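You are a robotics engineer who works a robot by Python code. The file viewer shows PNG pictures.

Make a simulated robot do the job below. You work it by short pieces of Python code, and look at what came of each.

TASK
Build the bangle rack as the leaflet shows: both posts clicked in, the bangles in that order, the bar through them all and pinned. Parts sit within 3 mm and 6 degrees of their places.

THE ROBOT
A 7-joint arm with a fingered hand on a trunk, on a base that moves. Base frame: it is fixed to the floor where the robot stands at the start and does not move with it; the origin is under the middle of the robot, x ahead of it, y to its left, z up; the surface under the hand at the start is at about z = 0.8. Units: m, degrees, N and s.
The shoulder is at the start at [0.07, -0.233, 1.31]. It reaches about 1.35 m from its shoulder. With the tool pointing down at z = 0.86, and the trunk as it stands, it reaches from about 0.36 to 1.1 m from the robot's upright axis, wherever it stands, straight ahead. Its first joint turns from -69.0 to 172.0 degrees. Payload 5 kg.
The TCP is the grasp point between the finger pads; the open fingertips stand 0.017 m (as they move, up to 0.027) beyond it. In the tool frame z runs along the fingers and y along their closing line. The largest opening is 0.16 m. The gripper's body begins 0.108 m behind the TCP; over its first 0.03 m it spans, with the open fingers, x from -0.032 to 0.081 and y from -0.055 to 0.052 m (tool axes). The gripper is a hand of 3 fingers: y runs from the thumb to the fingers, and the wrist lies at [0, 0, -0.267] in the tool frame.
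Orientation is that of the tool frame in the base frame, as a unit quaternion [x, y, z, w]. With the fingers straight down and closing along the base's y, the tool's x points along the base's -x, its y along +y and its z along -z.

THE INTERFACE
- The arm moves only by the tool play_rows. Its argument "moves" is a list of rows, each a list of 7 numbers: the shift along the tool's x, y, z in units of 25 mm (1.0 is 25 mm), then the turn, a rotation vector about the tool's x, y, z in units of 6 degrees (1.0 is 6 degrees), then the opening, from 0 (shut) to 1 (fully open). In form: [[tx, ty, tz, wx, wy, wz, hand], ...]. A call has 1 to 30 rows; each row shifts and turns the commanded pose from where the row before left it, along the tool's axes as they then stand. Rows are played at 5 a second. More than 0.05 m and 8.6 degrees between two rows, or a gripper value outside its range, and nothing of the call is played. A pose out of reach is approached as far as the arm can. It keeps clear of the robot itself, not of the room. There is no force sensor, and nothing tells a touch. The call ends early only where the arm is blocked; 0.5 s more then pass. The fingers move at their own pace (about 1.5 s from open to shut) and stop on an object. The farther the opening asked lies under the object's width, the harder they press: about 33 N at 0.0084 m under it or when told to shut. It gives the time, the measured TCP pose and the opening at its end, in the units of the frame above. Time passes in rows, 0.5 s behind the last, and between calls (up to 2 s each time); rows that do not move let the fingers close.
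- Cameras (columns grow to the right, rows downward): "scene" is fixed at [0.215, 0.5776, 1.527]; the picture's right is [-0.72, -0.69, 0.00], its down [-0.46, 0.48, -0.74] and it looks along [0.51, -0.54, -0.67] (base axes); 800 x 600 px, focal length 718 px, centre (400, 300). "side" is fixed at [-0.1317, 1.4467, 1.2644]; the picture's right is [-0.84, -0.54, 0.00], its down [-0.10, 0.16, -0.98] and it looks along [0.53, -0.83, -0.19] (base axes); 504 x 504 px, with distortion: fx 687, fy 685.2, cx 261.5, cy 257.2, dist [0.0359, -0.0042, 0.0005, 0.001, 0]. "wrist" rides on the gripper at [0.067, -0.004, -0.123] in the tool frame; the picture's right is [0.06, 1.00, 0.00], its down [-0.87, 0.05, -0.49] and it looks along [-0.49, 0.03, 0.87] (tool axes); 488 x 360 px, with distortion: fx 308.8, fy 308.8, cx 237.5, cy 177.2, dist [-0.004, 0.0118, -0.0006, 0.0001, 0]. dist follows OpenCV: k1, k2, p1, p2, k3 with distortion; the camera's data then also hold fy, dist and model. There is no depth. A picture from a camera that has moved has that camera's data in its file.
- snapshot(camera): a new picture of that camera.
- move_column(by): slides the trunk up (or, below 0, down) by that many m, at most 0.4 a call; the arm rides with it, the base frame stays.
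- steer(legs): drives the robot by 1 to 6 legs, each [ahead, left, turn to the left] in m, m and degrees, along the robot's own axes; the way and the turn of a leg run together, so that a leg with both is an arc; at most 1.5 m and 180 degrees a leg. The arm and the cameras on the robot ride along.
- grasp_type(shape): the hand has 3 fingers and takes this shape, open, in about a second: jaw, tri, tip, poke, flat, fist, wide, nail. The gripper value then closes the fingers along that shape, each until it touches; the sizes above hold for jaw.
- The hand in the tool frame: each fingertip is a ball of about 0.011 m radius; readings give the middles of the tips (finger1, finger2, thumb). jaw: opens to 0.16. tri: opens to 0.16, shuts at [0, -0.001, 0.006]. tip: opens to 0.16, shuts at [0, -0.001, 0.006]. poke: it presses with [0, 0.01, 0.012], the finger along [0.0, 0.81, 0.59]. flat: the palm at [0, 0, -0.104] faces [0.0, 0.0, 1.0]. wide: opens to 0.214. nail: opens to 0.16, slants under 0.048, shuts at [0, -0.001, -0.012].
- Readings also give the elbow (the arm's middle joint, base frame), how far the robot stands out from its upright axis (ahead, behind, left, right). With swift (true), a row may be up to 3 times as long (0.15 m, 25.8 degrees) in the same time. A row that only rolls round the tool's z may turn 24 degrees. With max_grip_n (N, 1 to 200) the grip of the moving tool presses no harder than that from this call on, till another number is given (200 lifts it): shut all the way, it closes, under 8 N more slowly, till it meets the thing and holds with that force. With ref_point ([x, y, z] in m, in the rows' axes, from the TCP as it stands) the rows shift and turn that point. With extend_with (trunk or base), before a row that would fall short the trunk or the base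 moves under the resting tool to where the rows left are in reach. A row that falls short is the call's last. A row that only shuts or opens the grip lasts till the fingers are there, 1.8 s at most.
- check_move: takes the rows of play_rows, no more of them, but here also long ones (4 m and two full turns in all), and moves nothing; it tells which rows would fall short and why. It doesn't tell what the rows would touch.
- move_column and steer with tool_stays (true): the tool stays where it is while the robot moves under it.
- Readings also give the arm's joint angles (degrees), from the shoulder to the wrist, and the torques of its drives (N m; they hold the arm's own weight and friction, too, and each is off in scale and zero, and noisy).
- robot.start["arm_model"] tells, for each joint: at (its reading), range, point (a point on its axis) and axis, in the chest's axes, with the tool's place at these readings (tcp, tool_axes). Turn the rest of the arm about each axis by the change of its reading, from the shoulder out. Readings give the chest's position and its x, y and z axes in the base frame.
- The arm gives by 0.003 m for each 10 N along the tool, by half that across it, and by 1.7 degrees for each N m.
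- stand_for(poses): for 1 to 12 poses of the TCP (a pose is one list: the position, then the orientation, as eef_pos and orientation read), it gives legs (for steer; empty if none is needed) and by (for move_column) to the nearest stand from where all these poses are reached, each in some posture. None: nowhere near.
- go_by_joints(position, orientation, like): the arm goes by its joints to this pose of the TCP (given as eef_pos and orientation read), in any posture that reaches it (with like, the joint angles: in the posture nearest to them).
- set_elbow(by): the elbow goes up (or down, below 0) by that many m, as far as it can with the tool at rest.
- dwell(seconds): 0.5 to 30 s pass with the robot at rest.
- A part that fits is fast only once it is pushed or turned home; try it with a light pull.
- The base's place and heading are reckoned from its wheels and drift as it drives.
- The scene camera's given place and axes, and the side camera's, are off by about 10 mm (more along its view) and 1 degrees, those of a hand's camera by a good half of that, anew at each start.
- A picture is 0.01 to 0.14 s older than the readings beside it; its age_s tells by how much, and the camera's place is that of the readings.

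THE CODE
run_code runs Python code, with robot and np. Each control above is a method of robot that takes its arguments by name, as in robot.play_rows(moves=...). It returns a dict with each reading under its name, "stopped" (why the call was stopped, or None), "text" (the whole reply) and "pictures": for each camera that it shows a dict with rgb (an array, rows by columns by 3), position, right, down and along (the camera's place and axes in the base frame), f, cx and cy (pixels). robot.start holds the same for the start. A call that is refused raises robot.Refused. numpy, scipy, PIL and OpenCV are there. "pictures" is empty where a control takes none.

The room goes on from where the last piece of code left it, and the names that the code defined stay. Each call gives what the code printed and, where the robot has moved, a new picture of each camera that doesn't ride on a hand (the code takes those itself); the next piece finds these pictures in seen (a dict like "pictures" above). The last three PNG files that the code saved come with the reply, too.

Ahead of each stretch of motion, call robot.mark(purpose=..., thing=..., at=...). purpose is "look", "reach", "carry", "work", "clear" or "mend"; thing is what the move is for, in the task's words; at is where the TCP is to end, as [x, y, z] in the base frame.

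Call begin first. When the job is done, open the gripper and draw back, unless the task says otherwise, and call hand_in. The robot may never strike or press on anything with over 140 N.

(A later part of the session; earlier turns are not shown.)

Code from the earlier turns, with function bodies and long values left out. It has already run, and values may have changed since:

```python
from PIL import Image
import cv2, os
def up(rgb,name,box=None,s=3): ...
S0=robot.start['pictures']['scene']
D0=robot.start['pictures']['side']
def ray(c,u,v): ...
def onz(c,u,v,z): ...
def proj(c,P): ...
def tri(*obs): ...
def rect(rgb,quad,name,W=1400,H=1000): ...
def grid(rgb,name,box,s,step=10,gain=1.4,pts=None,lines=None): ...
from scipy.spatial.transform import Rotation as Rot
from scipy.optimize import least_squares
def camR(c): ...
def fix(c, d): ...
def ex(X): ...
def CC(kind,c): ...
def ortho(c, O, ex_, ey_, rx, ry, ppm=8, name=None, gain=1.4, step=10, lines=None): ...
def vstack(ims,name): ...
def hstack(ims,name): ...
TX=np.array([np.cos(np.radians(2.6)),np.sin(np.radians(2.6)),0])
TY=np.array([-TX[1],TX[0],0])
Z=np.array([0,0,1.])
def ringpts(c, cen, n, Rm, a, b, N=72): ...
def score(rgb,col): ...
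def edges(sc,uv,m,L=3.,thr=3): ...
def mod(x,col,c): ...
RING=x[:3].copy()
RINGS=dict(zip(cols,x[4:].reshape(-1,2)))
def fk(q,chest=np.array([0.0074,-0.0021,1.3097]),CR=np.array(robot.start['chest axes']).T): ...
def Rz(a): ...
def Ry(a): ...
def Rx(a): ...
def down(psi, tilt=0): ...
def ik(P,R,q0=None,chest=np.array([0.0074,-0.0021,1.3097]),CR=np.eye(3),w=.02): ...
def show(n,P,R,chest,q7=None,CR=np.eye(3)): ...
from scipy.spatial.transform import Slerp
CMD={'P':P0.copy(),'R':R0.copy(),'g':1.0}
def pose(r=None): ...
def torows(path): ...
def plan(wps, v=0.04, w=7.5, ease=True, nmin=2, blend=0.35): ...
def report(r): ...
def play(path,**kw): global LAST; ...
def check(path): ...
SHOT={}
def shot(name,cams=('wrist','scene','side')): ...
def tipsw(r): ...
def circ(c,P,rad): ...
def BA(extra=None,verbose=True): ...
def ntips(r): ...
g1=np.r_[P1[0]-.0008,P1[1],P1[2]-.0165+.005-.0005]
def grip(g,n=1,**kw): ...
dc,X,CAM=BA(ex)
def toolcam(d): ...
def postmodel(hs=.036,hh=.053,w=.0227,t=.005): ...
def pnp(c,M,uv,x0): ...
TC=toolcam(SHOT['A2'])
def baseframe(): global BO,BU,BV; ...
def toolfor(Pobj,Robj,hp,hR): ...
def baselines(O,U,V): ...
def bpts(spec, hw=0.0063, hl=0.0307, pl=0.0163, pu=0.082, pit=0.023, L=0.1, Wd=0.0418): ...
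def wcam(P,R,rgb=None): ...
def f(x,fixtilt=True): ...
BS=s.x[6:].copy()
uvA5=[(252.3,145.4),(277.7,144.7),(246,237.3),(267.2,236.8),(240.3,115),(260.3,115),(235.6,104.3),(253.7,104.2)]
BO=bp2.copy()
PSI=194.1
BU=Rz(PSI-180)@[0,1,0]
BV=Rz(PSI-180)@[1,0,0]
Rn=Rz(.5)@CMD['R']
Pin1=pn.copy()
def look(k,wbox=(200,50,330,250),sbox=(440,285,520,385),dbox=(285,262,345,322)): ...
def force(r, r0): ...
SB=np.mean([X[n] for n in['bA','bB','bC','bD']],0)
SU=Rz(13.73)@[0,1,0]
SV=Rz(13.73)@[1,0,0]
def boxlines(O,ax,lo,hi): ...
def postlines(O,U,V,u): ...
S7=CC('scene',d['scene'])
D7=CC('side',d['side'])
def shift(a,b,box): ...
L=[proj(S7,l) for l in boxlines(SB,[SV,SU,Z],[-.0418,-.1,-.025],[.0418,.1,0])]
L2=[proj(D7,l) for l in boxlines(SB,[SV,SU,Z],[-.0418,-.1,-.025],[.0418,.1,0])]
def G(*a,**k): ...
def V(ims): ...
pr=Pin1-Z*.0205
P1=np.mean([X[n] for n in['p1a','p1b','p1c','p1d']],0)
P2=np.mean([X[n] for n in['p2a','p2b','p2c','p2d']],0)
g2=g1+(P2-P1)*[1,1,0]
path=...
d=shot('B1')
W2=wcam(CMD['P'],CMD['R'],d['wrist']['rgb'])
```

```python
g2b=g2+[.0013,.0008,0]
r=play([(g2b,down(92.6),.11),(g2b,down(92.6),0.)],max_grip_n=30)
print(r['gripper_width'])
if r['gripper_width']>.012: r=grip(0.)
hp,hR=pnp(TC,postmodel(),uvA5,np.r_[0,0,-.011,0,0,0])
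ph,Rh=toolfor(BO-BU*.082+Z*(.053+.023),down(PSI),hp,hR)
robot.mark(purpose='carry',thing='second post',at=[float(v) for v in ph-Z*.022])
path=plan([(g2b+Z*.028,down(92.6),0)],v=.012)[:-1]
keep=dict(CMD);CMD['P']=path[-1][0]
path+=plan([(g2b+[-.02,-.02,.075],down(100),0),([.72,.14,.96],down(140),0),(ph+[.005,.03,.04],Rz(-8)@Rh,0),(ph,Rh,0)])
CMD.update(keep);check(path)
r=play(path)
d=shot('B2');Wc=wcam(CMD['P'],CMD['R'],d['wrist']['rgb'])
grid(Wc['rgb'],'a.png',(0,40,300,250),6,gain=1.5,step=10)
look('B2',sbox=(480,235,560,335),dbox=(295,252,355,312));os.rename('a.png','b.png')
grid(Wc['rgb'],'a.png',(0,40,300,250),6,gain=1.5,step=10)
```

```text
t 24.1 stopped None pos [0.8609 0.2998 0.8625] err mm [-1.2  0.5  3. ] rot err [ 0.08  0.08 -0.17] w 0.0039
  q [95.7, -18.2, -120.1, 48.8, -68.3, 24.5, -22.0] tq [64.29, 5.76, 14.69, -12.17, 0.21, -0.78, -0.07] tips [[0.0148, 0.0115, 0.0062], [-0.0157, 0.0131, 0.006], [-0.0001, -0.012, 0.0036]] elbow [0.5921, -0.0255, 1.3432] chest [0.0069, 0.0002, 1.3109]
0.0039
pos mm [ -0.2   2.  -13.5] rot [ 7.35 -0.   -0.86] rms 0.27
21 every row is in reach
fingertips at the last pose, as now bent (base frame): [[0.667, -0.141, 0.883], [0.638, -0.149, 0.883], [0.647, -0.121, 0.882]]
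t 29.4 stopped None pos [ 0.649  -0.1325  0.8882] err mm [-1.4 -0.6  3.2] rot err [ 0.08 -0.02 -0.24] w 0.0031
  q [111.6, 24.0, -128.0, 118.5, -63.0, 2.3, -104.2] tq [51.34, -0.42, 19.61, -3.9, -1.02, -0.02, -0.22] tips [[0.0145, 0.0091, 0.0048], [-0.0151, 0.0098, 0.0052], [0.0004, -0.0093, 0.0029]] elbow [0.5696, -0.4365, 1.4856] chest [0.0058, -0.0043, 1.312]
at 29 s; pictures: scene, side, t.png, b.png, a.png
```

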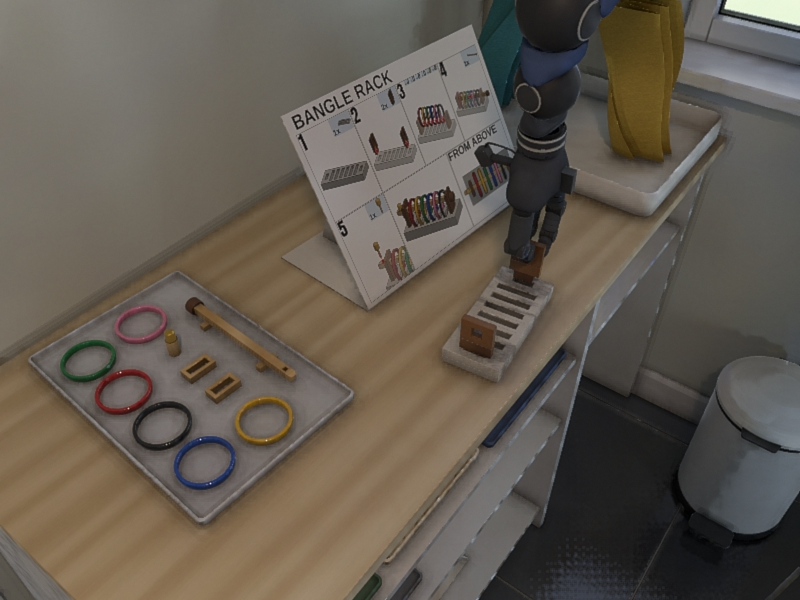

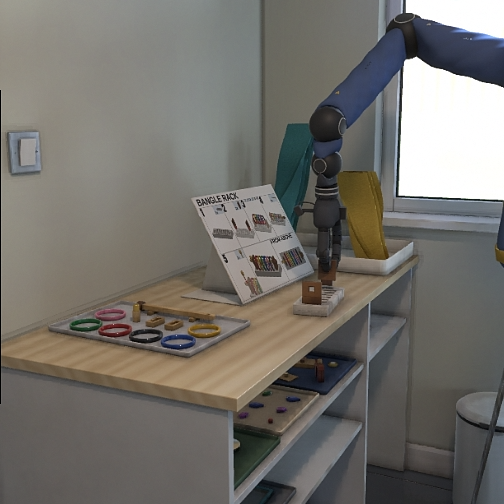

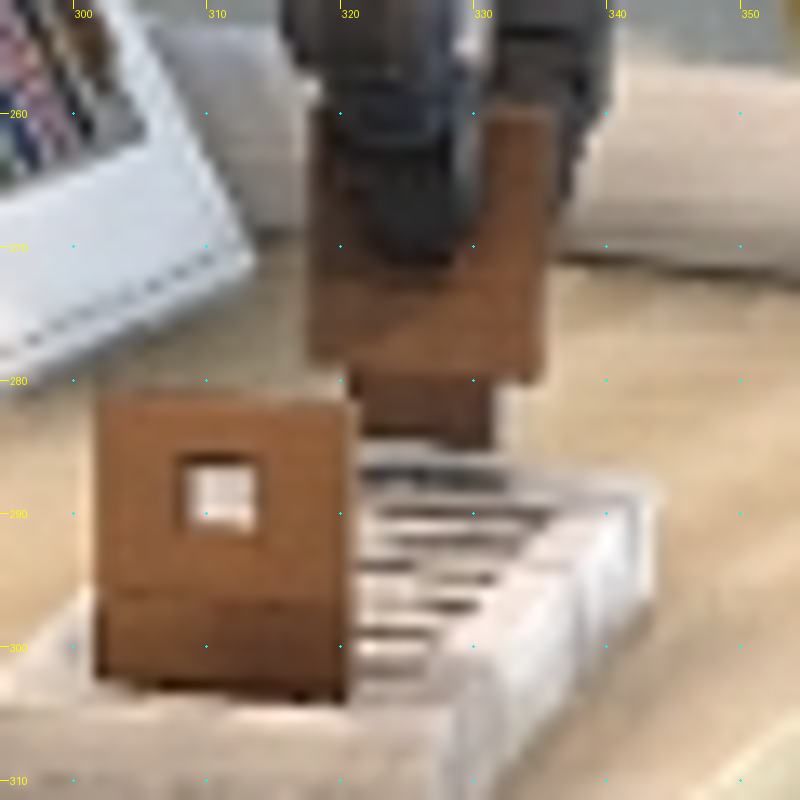

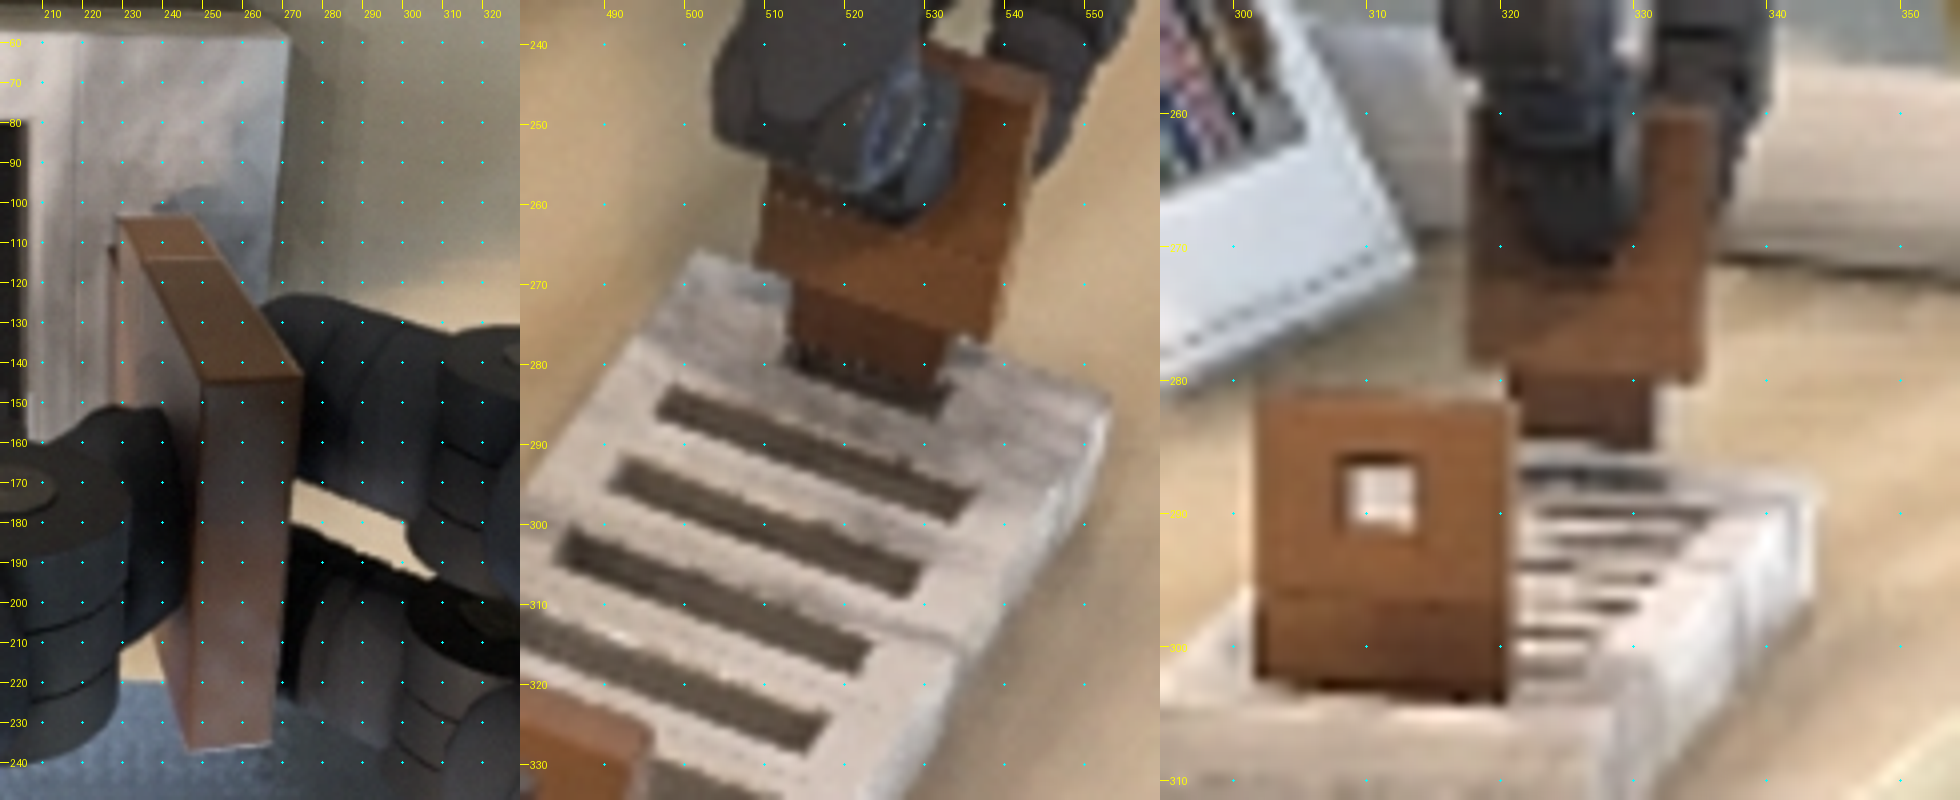

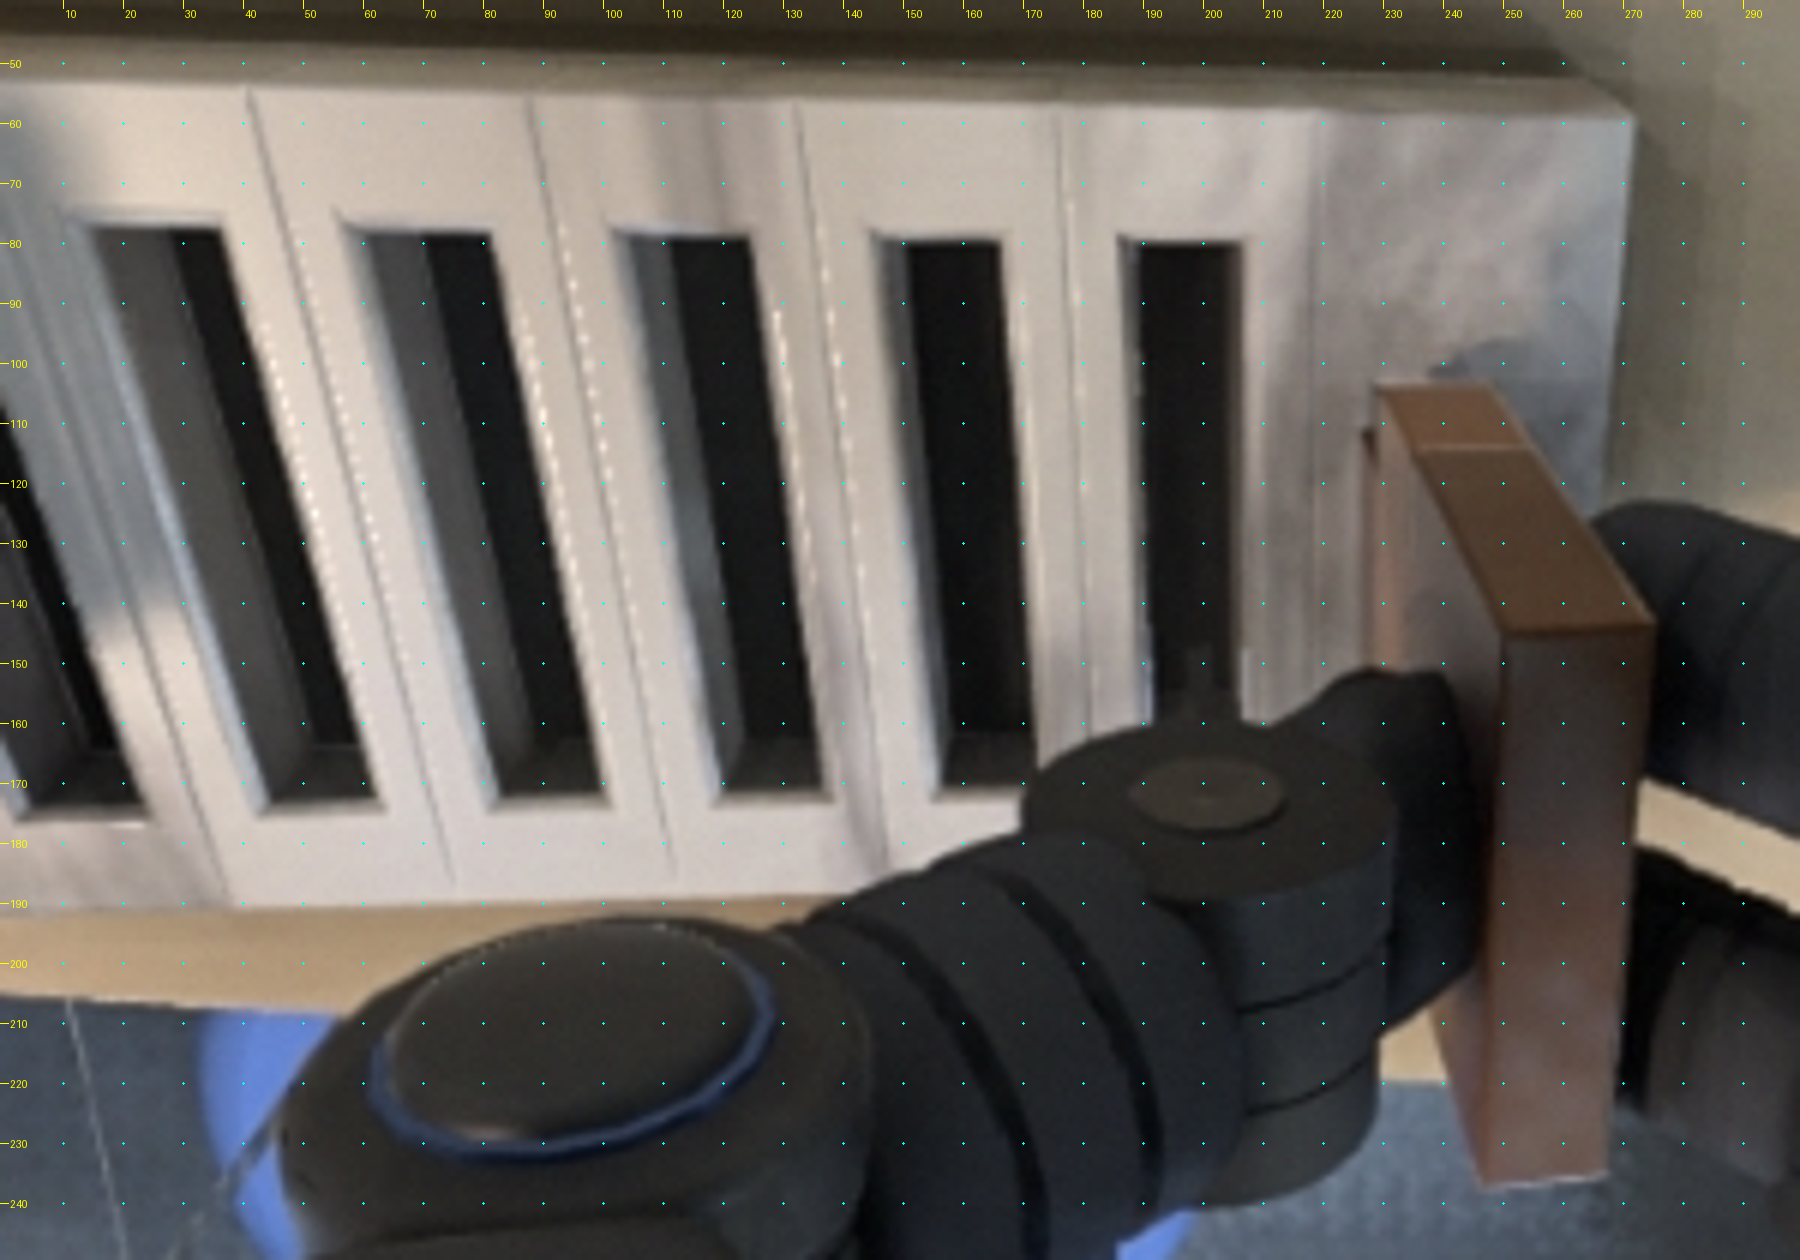

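```python
B2={('c',-1,1):(272,59),(5,1,1):(185.5,78),(5,-1,1):(207.8,78.3),(4,1,1):(144,77),(4,-1,1):(167.5,77.5),(3,1,1):(100.5,76),(3,-1,1):(125.3,76.5),(2,1,1):(55,75),(2,-1,1):(81.8,75.5),(1,1,1):(9,74.3),(1,-1,1):(37,74.7),(4,1,-1):(154,173),(3,1,-1):(117.5,173.8),(3,-1,-1):(138.8,173.5),(2,1,-1):(80,174.8),(2,-1,-1):(101.8,174.3),(1,1,-1):(41.5,175.7),(1,-1,-1):(64,175.3),(0,1,-1):(2,176.8),(0,-1,-1):(24.8,176.3)}
bp,bR=pnp(Wc,bpts(B2,*BS),list(B2.values()),np.r_[BO,0,0,np.radians(PSI-180)])
print((proj(Wc,bpts(B2,*BS)@bR.T+bp)-np.array(list(B2.values()))).round(1).T)
uvB2=[(249.5,144.7),(275.2,143.5),(246.3,237.5),(267.3,235.6),(234.5,113.8),(254.3,113.7),(229,103.5),(247.2,103.2)]
hp,hR=pnp(TC,postmodel(),uvB2,np.r_[0,0,-.011,0,0,0])
ten=CMD['P']+CMD['R']@(hp+hR@[0,0,.065])
print('tenon end in base frame (v,u,z)',bR.T@(ten-bp)*1e3,'post rot',np.degrees(Rot.from_matrix(bR.T@CMD['R']@hR@down(180).T).as_rotvec()))
```

```text
pos mm [630.6 -52.4 822.1] rot [-0.61 -0.25 14.12] rms 0.39
[[-0.7 -0.4  1.3 -0.7  0.6 -0.4  0.4  0.4  0.2 -0.1 -0.4 -0.3 -0.2  0.1 -0.1  0.3 -0.1  0.3 -0.5  0.4]
 [-0.  -0.4 -0.3 -0.1 -0.2  0.1  0.1  0.3  0.3  0.   0.2  0.4  0.3  0.2  0.   0.1 -0.1 -0.2 -0.5 -0.4]]
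pos mm [  0.4   1.4 -14.1] rot [10.04  0.14 -2.27] rms 0.26
tenon end in base frame (v,u,z) [  0.3778 -78.5241  11.2921] post rot [3.3222 0.0889 1.3863]
at 29 s; pictures: none, as the robot has not moved
```

```python
Pin2,Rn2=toolfor(bp+bR@[0,-.0819,.053+.0233],bR@down(180),hp,hR)
print((Pin2-CMD['P'])*1e3)
r=play([(Pin2-Z*.001,Rn2,0),(Pin2-Z*.003,Rn2,0),(Pin2-Z*.006,Rn2,0),(Pin2-Z*.010,Rn2,0),(Pin2-Z*.014,Rn2,0),(Pin2-Z*.018,Rn2,0)])
d=shot('B3');print(force(r,SHOT['B2']['r']))
def look(k,wbox=(200,50,330,250),sbox=(440,285,520,385),dbox=(285,262,345,322),name='a.png'):
    d=SHOT[k];hstack([G(d[c]['rgb'],b,800/(b[3]-b[1]),gain=1.6,step=10) for c,b in(('wrist',wbox),('scene',sbox),('side',dbox))],name)
look('B3',sbox=(490,235,560,315),dbox=(305,255,350,305))
```

```text
[-0.401  -0.534   0.1592]
t 31.2 stopped None pos [ 0.6482 -0.1323  0.8697] err mm [-1.8  0.1  2.5] rot err [ 0.02  0.08 -0.2 ] w 0.0031
  q [110.1, 21.1, -128.8, 117.3, -64.8, 0.9, -101.3] tq [51.73, 0.19, 16.85, -3.79, -1.21, 0.12, 0.19] tips [[0.0145, 0.0091, 0.0048], [-0.0151, 0.0098, 0.0052], [0.0004, -0.0093, 0.0029]] elbow [0.5804, -0.4075, 1.4758] chest [0.0058, -0.004, 1.312]
[0.  1.4 3.5]
at 31 s; pictures: scene, side, a.png
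```

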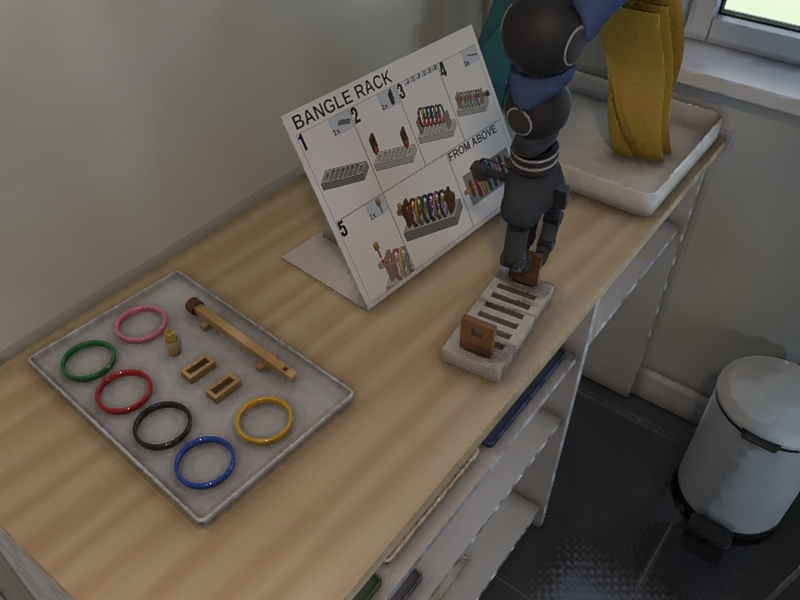

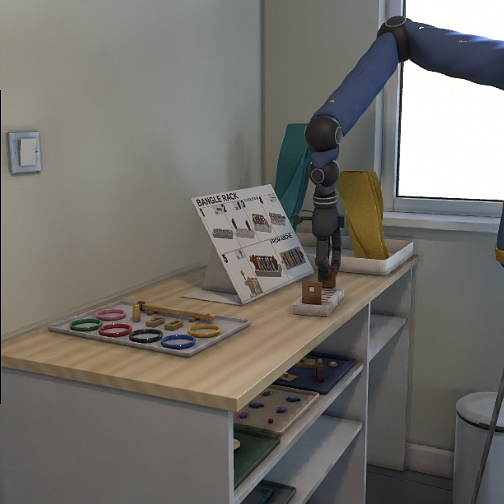

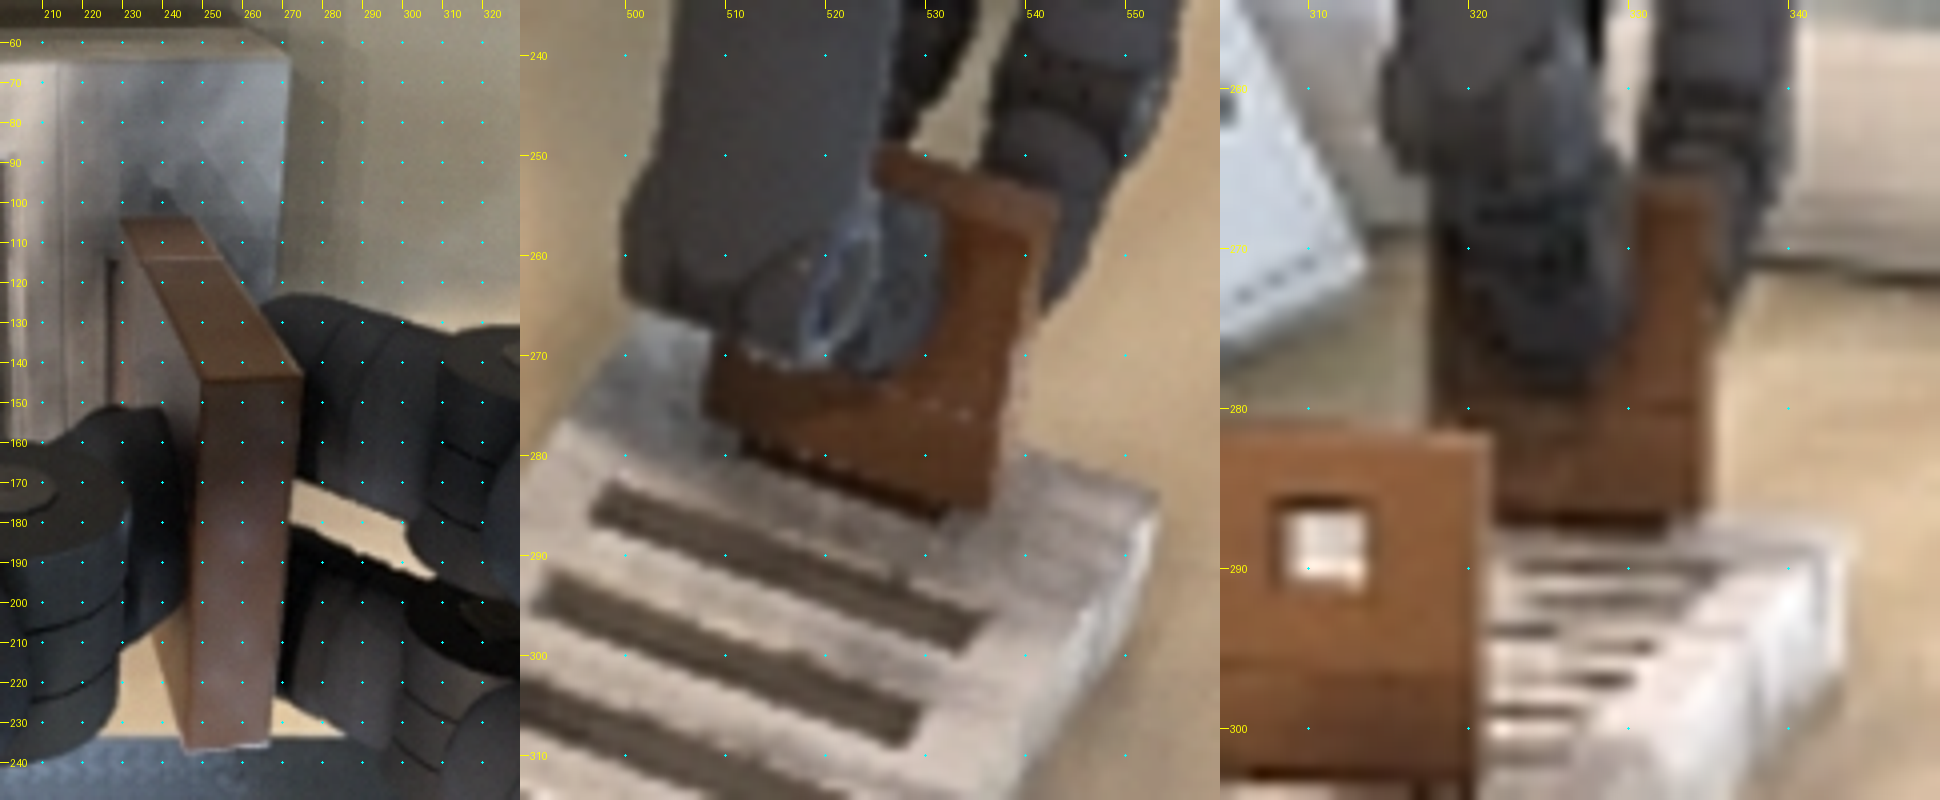

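```python
robot.mark(purpose='work',thing='second post',at=[float(v) for v in Pin2-Z*.022])
r=play([(Pin2-Z*z,Rn2,0) for z in(.021,.024,.027,.029,.031)])
print(force(r,SHOT['B3']['r']));d=shot('B4')
r=play([(Pin2-Z*z,Rn2,0) for z in(.026,.021,.018,.0165)])
print(force(r,SHOT['B3']['r']));d=shot('B5')
L=[proj(S7,l) for l in boxlines(SB,[SV,SU,Z],[-.0418,-.1,-.025],[.0418,.1,0])+postlines(SB,SU,SV,-.082)]
L2=[proj(D7,l) for l in boxlines(SB,[SV,SU,Z],[-.0418,-.1,-.025],[.0418,.1,0])+postlines(SB,SU,SV,-.082)]
hstack([V([G(SHOT[k]['scene']['rgb'],(490,245,560,305),12,gain=1.6,step=5,lines=L),G(SHOT[k]['wrist']['rgb'],(150,50,290,130),6,gain=1.6,step=5)]) for k in('B4','B5')],'a.png')
```

```text
t 32.5 stopped None pos [ 0.6504 -0.1316  0.8654] err mm [ 0.4  0.8 11.2] rot err [ 0.15 -0.03 -0.19] w 0.0049
  q [108.8, 21.7, -127.5, 116.9, -66.0, 0.2, -101.8] tq [42.79, -2.12, 12.06, -5.75, -0.04, -0.89, -0.1] tips [[0.015, 0.0097, 0.0052], [-0.0141, 0.0112, 0.0054], [-0.0001, -0.0074, 0.0007]] elbow [0.5803, -0.4122, 1.458] chest [0.0035, -0.0036, 1.3096]
[-4.5 -0.3 18. ]
t 33.6 stopped None pos [ 0.6502 -0.1314  0.8683] err mm [ 0.2  1.  -0.4] rot err [ 0.02  0.08 -0.2 ] w 0.0046
  q [109.3, 21.9, -127.2, 117.3, -66.5, 0.5, -101.5] tq [56.23, 1.72, 17.85, -3.88, -2.59, -0.02, -0.32] tips [[0.0153, 0.01, 0.0053], [-0.0141, 0.0112, 0.0054], [0.0012, -0.0083, 0.0031]] elbow [0.5818, -0.4151, 1.4651] chest [0.0062, -0.0035, 1.3102]
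[ 0.1  2.5 -7.7]
at 34 s; pictures: scene, side, a.png
```

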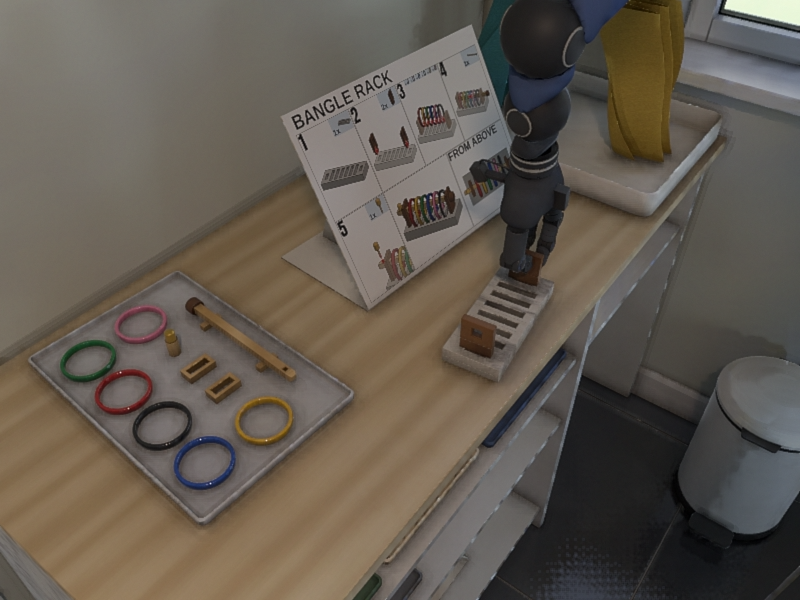

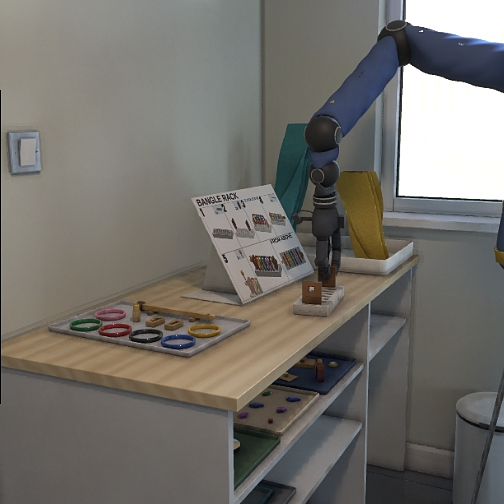

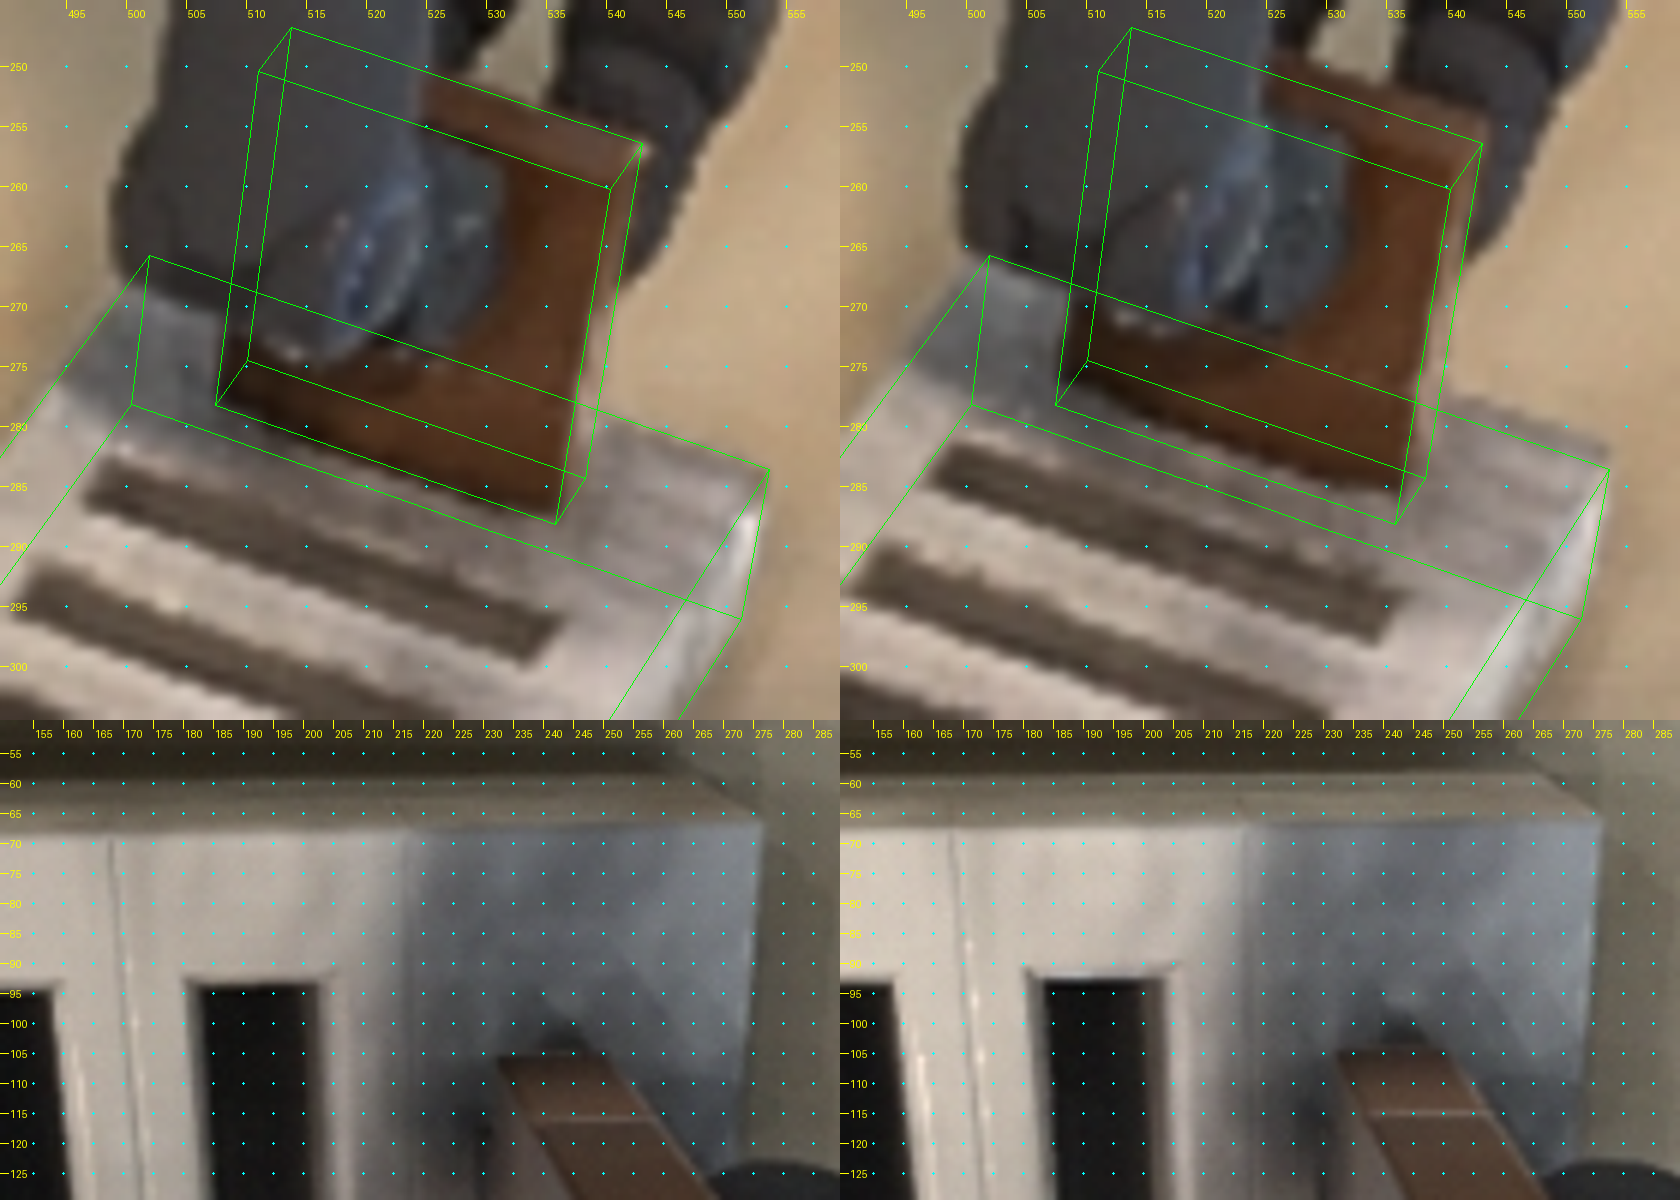

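```python
def fitflat(cams,col,xy,z,fitz=False,L=3.):
    x=np.r_[xy,z]
    for it in range(5):
        E=[edges(score(c['rgb'],col),*ringpts(c,x,Z,*RING),L=L if it<2 else 1.5) for c in cams]
        def r(y):
            o=[]
            for c,(q,ok) in zip(cams,E):
                uv,m=ringpts(c,y,Z,*RING);o.append(((uv-q)*m).sum(1)[ok])
            return np.r_[np.concatenate(o),0 if fitz else (y[2]-z)*1e5]
        s=least_squares(r,x,loss='soft_l1',f_scale=.3,x_scale=1e-3);x=s.x
    return x,np.median(abs(s.fun))
S,D,W=CC('scene',S0),CC('side',D0),CAM['W0']
old={}
for col in('yellow','pink','green'):
    old[col]=fitflat([S,W],col,RINGS[col],.809,True);print(col,old[col])
print('W1',fitflat([CAM['W1']],'yellow',old['yellow'][0][:2],.809,True,L=5))
Sn=CC('scene',SHOT['B5']['scene'])
RC={}
for col in RINGS:
    RC[col]=fitflat([Sn],col,RINGS[col]+[.003,.002],.8097,L=4)[0];print(col,RC[col])
ortho(Sn,[0,0,.8095],[0,1,0],[1,0,0],(160,470),(660,1070),3,'a.png',step=20)
```

```text
yellow (array([0.7295, 0.2928, 0.8107]), np.float64(0.16585072171605542))
pink (array([0.9928, 0.3049, 0.8112]), np.float64(0.2671173419512741))
green (array([0.9827, 0.3923, 0.811 ]), np.float64(0.23746083370209908))
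W1 (array([0.7288, 0.2924, 0.8092]), np.float64(0.3741334475687815))
blue [0.7368 0.38   0.8097]
black [0.8202 0.3846 0.8097]
red [0.9052 0.3889 0.8097]
green [0.9893 0.3934 0.8097]
yellow [0.7356 0.2922 0.8097]
pink [1.0002 0.3058 0.8097]
at 34 s; pictures: a.png
```

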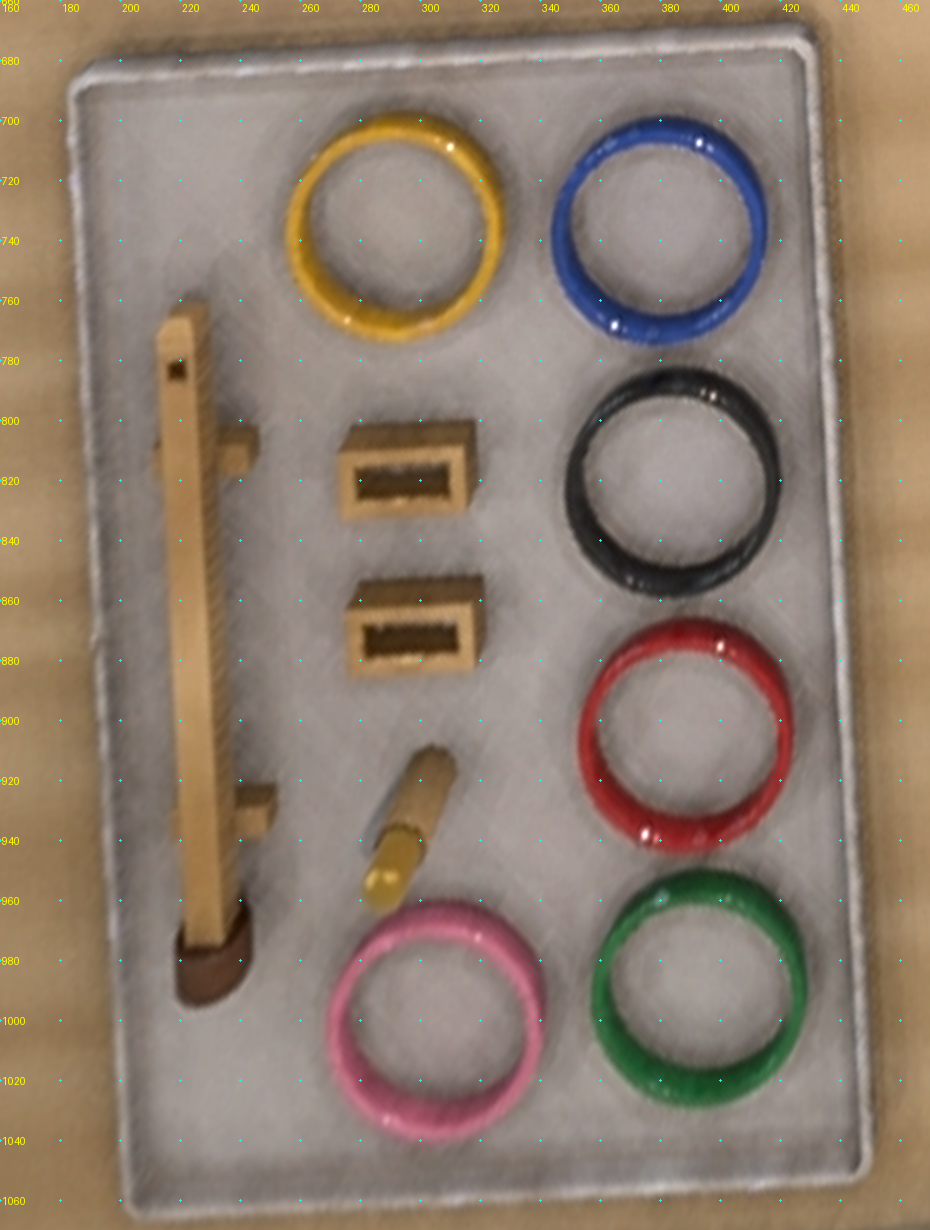

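```python
def seg(a,b,n=40): return np.array(a)+np.linspace(0,1,n)[:,None]*(np.array(b,float)-np.array(a))
def boxpts(O,ax,lo,hi,h=.003):
    g=[np.linspace(lo[i],hi[i],max(2,int((hi[i]-lo[i])/h)+1)) for i in range(3)]
    M=np.stack(np.meshgrid(*g,indexing='ij'),-1);m=np.zeros(M.shape[:3],bool)
    m[0]=m[-1]=True;m[:,0]=m[:,-1]=True;m[:,:,0]=m[:,:,-1]=True
    return np.array(O)+M[m]@np.array(ax)
def ringcloud(c,n):
    n=np.array(n,float);a=np.cross(n,[.3,.9,.1]);a/=np.linalg.norm(a);b=np.cross(n,a)
    t=np.linspace(0,2*np.pi,72,endpoint=False)[:,None];r=np.cos(t)*a+np.sin(t)*b
    return np.vstack([c+(RING[0]+RING[1]*np.cos(p))*r+RING[2]*np.sin(p)*n for p in np.arange(8)*np.pi/4])
TF=.8035
def handparts(w,wB=None):
    # capsules (a,b,r,name) in the tool frame for opening w
    out=[]
    for nm,x,sg,ww in(('A',.015,1,w),('B',-.015,1,w if wB is None else wB),('T',0,-1,w)):
        y=ww/2+.0115
        tip=[x,sg*y,.0055];dip=[x,sg*(y+.012-.06*ww),-.019];pip=[x,sg*(.052+.27*ww+.0),-.053];mcp=[x,sg*.032,-.108]
        out+=[(tip,dip,.011,nm+'tip'),(dip,dip,.0145,nm+'dip'),(dip,pip,.0125,nm+'mid'),(pip,pip,.017,nm+'pip'),(pip,mcp,.015,nm+'prox')]
    out+=[([0,-.02,-.135],[0,.02,-.135],.038,'palm'),([0,0,-.15],[0,0,-.27],.036,'wrist'),([.03,-.01,-.135],[.074,-.011,-.13],.008,'arm'),([.074,-.011,-.129],[.074,-.011,-.129],.019,'cam')]
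    return out
def clear(P,R,w,OB,wB=None,top=4,q=None):
    res=[]
    for k,C in OB.items():
        Q=(C-P)@R;best=(9,'')
        for a,b,r,nm in handparts(w,wB):
            a=np.array(a);v=np.array(b)-a;t=np.clip((Q-a)@v/max(v@v,1e-12),0,1)
            best=min(best,(np.linalg.norm(Q-a-t[:,None]*v,axis=1).min()-r,nm))
        res.append((round(float(best[0]*1e3),1),k,best[1]))
    return sorted(res)[:top]
TS=np.array([.0055,0,0])
def trayobs(left):
    OB={c:ringcloud(np.r_[RC[c][:2],TF+.005],Z) for c in left}
    cs=[(.675,.427),(1.052,.445),(1.062,.201),(.685,.184)]
    OB['rim']=np.vstack([seg([*cs[i],.810],[*cs[(i+1)%4],.810],200) for i in range(4)])
    OB['pin']=boxpts(np.r_[X['pintop'][:2],0]+TS,[TX,TY,Z],[-.008,-.008,TF],[.008,.008,.8425])
    OB['hold']=np.vstack([boxpts(np.r_[p[:2],0]+TS,[TX,TY,Z],[-.011,-.022,TF],[.011,.022,.817]) for p in(P1,P2)])
    OB['bar']=boxpts(np.r_[X['barhole'][:2],0]+TS,[TX,TY,Z],[-.018,-.011,TF],[.2,.011,.827])
    OB['leaf']=np.vstack([seg(X['lfBL']+(X['lfBR']-X['lfBL'])*t,X['lfTL']+(X['lfTR']-X['lfTL'])*t) for t in np.linspace(0,1,40)])
    return OB
def rackobs(n,H=.0195):
    OB={'base':boxpts(BO,[BV,BU,Z],[-.042,-.1,-.025],[.042,.1,0]),'postP':boxpts(BO,[BV,BU,Z],[-.0227,.077,0],[.0227,.087,.053]),'postN':boxpts(BO,[BV,BU,Z],[-.0227,-.087,0],[.0227,-.077,.053])}
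    for i in range(n): OB['r%d'%i]=ringcloud(BO+BU*(2.5-i)*.023+Z*H,BU)
    return OB
def ringgrasp(alpha=45,h=.0072,s=.003):
    dd=np.array([.015,.0887,.001]);dd/=np.linalg.norm(dd);a=np.radians(alpha)
    n=np.array([-np.sin(a),0,-np.cos(a)]);n-=dd*(n@dd);n/=np.linalg.norm(n)
    e=np.cross(n,dd)
    if e[2]>0:e=-e
    c=np.array([.0075,-.0005,.0055])-n*h-e*s
    return c,np.stack([dd,e,n],1)
gc,gR=ringgrasp();print(gc,gR,np.linalg.det(gR))
def pickpose(xy,phi,z=TF+.005):
    dd=Rz(phi)@[1,0,0];e=Rz(phi+90)@[1,0,0]
    return toolfor(np.r_[xy[:2],z],np.stack([dd,e,Z],1),gc,gR)
def placepose(i,gam=14,H=.0225,c=None,Rg=None,O=None,U=None):
    O=BO if O is None else O;U=BU if U is None else U;Vv=np.cross(U,Z);g=np.radians(gam)
    dd=Vv*np.cos(g)+Z*np.sin(g);e=-Vv*np.sin(g)+Z*np.cos(g)
    return toolfor(O+U*(2.5-i)*.023+Z*H,np.stack([dd,e,-U],1),gc if c is None else c,gR if Rg is None else Rg)
ORDER=['red','yellow','green','blue','pink','black']
ch=[0.0074,-0.0021,1.3097]
for i,col in enumerate(ORDER):
    OB=trayobs(ORDER[i+1:])
    for phi in{'red':(144,148,152),'yellow':(140,150,170,180),'green':(150,158,162,166),'blue':(140,148,155),'pink':(120,130,140),'black':(145,155,165)}[col]:
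        P,R=pickpose(RC[col],phi);print(col,phi,clear(P,R,.078,OB))
    show('  '+col,P,R,ch,0)
for i in(0,2,5):
    P,R=placepose(i);print(i,P,np.linalg.det(R),clear(P,R,.066,rackobs(i),.061),clear(P,R,.08,rackobs(i+1)));show('  place',P,R,ch,130)
```

```text
[ 0.0104 -0.0011  0.0127] [[ 0.1667  0.7027 -0.6916]
 [ 0.9859 -0.1109  0.125 ]
 [ 0.0111 -0.7027 -0.7114]] 0.9999999999999999
red 144 [(-2.9, 'pin', 'Tpip'), (5.3, 'black', 'Atip'), (9.1, 'rim', 'Atip'), (12.6, 'green', 'Ttip')]
red 148 [(1.2, 'pin', 'Tpip'), (2.8, 'black', 'Atip'), (9.1, 'green', 'Ttip'), (11.9, 'rim', 'Atip')]
red 152 [(0.7, 'black', 'Atip'), (5.8, 'green', 'Ttip'), (6.0, 'pin', 'Tpip'), (14.9, 'rim', 'Atip')]
  red                  [ 67.   2. -80.  67. -42. -17.  -8.] 0.0 0.0 elbow [ 0.59 -0.22  1.1 ]
yellow 140 [(-9.8, 'bar', 'Tdip'), (4.9, 'rim', 'Atip'), (18.6, 'blue', 'Btip'), (25.6, 'hold', 'Ttip')]
yellow 150 [(-5.9, 'bar', 'Tdip'), (1.2, 'rim', 'Atip'), (17.9, 'hold', 'Ttip'), (23.6, 'blue', 'Btip')]
yellow 170 [(-3.0, 'rim', 'Atip'), (5.1, 'bar', 'Tmid'), (8.0, 'hold', 'Ttip'), (37.0, 'blue', 'Btip')]
yellow 180 [(-3.3, 'rim', 'Atip'), (3.8, 'hold', 'Tdip'), (10.2, 'bar', 'Tpip'), (44.5, 'blue', 'Btip')]
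  yellow               [ 68.  17. -86.  89. -46.  -2. -17.] 0.0 0.0 elbow [ 0.58 -0.36  1.11]
green 150 [(9.4, 'pink', 'Tdip'), (12.9, 'rim', 'Atip'), (14.5, 'pin', 'cam'), (24.8, 'bar', 'cam')]
green 158 [(9.6, 'rim', 'Ttip'), (15.3, 'pink', 'Tdip'), (20.5, 'bar', 'cam'), (22.7, 'pin', 'cam')]
green 162 [(8.1, 'rim', 'Ttip'), (18.8, 'pink', 'Tdip'), (19.4, 'bar', 'cam'), (28.0, 'pin', 'cam')]
green 166 [(6.8, 'rim', 'Ttip'), (18.7, 'bar', 'cam'), (22.4, 'pink', 'Tdip'), (34.3, 'pin', 'cam')]
  green                [ 75.  -8. -90.  38. -41.  14. -20.] 0.0 0.0 elbow [ 0.6  -0.12  1.17]
blue 140 [(7.2, 'rim', 'Atip'), (15.5, 'black', 'Ttip'), (24.7, 'hold', 'Tdip'), (48.7, 'bar', 'Tpip')]
blue 148 [(5.6, 'rim', 'Atip'), (8.7, 'black', 'Ttip'), (20.0, 'hold', 'Tdip'), (52.3, 'bar', 'Tpip')]
blue 155 [(2.9, 'black', 'Ttip'), (3.4, 'rim', 'Atip'), (18.1, 'hold', 'Tdip'), (56.7, 'bar', 'Tpip')]
  blue                 [ 62.   9. -81.  92. -44. -30.   0.] 0.0 0.0 elbow [ 0.57 -0.28  1.05]
pink 120 [(18.1, 'bar', 'cam'), (21.4, 'pin', 'Aprox'), (26.2, 'rim', 'Ttip'), (45.5, 'hold', 'cam')]
pink 130 [(14.4, 'pin', 'Aprox'), (18.5, 'rim', 'Ttip'), (19.1, 'bar', 'cam'), (47.7, 'hold', 'Apip')]
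pink 140 [(4.4, 'pin', 'Amid'), (11.7, 'rim', 'Ttip'), (27.1, 'bar', 'cam'), (43.3, 'hold', 'Apip')]
  pink                 [ 66.   5. -76.  62. -40. -20.  -6.] 0.0 0.0 elbow [ 0.59 -0.24  1.1 ]
black 145 [(5.6, 'hold', 'Tdip'), (10.0, 'rim', 'Atip'), (30.4, 'bar', 'cam'), (42.8, 'pin', 'Tpip')]
black 155 [(10.6, 'hold', 'Tdip'), (17.4, 'rim', 'Atip'), (21.4, 'bar', 'cam'), (29.5, 'pin', 'Tpip')]
black 165 [(16.2, 'hold', 'Tmid'), (18.6, 'bar', 'cam'), (19.8, 'pin', 'Tpip'), (21.7, 'rim', 'Btip')]
  black                [ 67.   6. -83.  76. -44. -11. -11.] 0.0 0.0 elbow [ 0.59 -0.25  1.1 ]
0 [ 0.6191 -0.013   0.8465] 1.0000000000000002 [(3.4, 'base', 'Ttip'), (22.9, 'postP', 'Ttip'), (28.3, 'postN', 'palm')] [(5.0, 'base', 'Ttip'), (5.5, 'r0', 'Ttip'), (27.0, 'postP', 'Ttip'), (28.3, 'postN', 'palm')]
  place                [ 55.  50. -72. 117. -50.   1. 135.] 0.0 0.0 elbow [ 0.4  -0.64  1.1 ]
2 [ 0.6303 -0.0576  0.8465] 1.0000000000000002 [(3.4, 'base', 'Ttip'), (8.7, 'postN', 'Bprox'), (16.2, 'r1', 'Ttip'), (38.1, 'r0', 'Ttip')] [(5.0, 'base', 'Ttip'), (5.5, 'r2', 'Ttip'), (10.5, 'postN', 'Bprox'), (18.9, 'r1', 'Ttip')]
  place                [ 56.  54. -73. 116. -49.   5. 133.] 0.0 0.0 elbow [ 0.38 -0.67  1.12]
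5 [ 0.6471 -0.1245  0.8465] 1.0000000000000002 [(3.4, 'base', 'Ttip'), (7.6, 'postN', 'Btip'), (16.2, 'r4', 'Ttip'), (38.1, 'r3', 'Ttip')] [(5.0, 'base', 'Ttip'), (5.5, 'r5', 'Ttip'), (15.9, 'postN', 'Adip'), (18.9, 'r4', 'Ttip')]
  place                [ 57.  59. -73. 113. -49.  12. 128.] 0.0 0.0 elbow [ 0.35 -0.69  1.15]
at 34 s; pictures: none, as the robot has not moved
```

```python
def pathclear(path,OB,every=1,wB=None):
    best={}
    for j,(p,R,g) in enumerate(path):
        for dd,k,nm in clear(p,R,g*.16,OB,wB,top=20):
            if k not in best or dd<best[k][0]: best[k]=(dd,k,nm,j)
    print(sorted(best.values())[:6])
pr=Pin2-Z*.021
robot.mark(purpose='clear',thing='second post',at=[float(v) for v in pr+Z*.05])
r=play([(pr,Rn2,0),(pr,Rn2,.15)])
Pg,Rg=pickpose(RC['red'],150);WO=.076/.16
def mid(Ra,Rb,t): return Slerp([0,1],Rot.from_matrix([Ra,Rb]))(t).as_matrix()
path=plan([(pr+Z*.05,Rn2,.17),(pr+[.02,.05,.085],mid(Rn2,Rg,.12),.3),([.76,.22,.95],mid(Rn2,Rg,.62),WO),(Pg+[-.015,-.02,.08],mid(Rn2,Rg,.97),WO),(Pg+Z*.03,Rg,WO)])
pathclear(path,{**trayobs(ORDER),**rackobs(0)});check(path)
robot.mark(purpose='reach',thing='red bangle',at=[float(v) for v in Pg])
r=play(path)
d=shot('R1');Wc=wcam(CMD['P'],CMD['R'],d['wrist']['rgb'])
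x,e=fitflat([Wc],'red',RC['red'][:2],TF+.005,True,L=6);print(x,e)
grid(Wc['rgb'],'a.png',(0,0,488,360),3.5,step=0,gain=1.6,pts=ringpts(Wc,x,Z,*RING)[0])
hstack([G(d['scene']['rgb'],(40,250,260,450),4.5,gain=1.7,step=0),G(d['side']['rgb'],(80,240,220,350),8,gain=1.7,step=0)],'b.png')
```

```text
t 35.1 stopped None pos [ 0.6506 -0.1318  0.8675] err mm [0.6 0.6 3.3] rot err [ 0.02  0.08 -0.2 ] w 0.0252
  q [109.0, 21.8, -127.3, 117.2, -66.4, 0.3, -101.6] tq [51.51, 1.22, 15.46, -2.51, -1.25, -0.01, -0.37] tips [[0.0153, 0.0225, 0.0062], [-0.015, 0.022, 0.006], [0.0005, -0.0231, 0.0042]] elbow [0.5813, -0.412, 1.4632] chest [0.0058, -0.0036, 1.3103]
[(6.3, 'postN', 'Ttip', 0), (24.3, 'red', 'Ttip', 23), (25.5, 'black', 'Atip', 23), (25.7, 'pin', 'Tmid', 23), (26.2, 'green', 'Ttip', 23), (32.9, 'rim', 'Atip', 23)]
24 every row is in reach
fingertips at the last pose, as now bent (base frame): [[0.882, 0.396, 0.845], [0.897, 0.412, 0.866], [0.925, 0.376, 0.851]]
t 40.5 stopped None pos [0.906  0.3865 0.8583] err mm [ 0.8 -0.6  3.4] rot err [-0.02 -0.07  0.17] w 0.0755
  q [76.1, 2.9, -92.0, 71.6, -37.0, -14.1, 6.2] tq [61.1, -2.26, 22.17, 4.35, 2.3, 0.28, -0.12] tips [[0.0146, 0.0479, 0.007], [-0.0151, 0.048, 0.0055], [0.0004, -0.0509, 0.0054]] elbow [0.6145, -0.2255, 1.1759] chest [0.0078, -0.0012, 1.3115]
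[0.9041 0.3902 0.8061] 0.3730098987046028
at 41 s; pictures: scene, side, a.png
```

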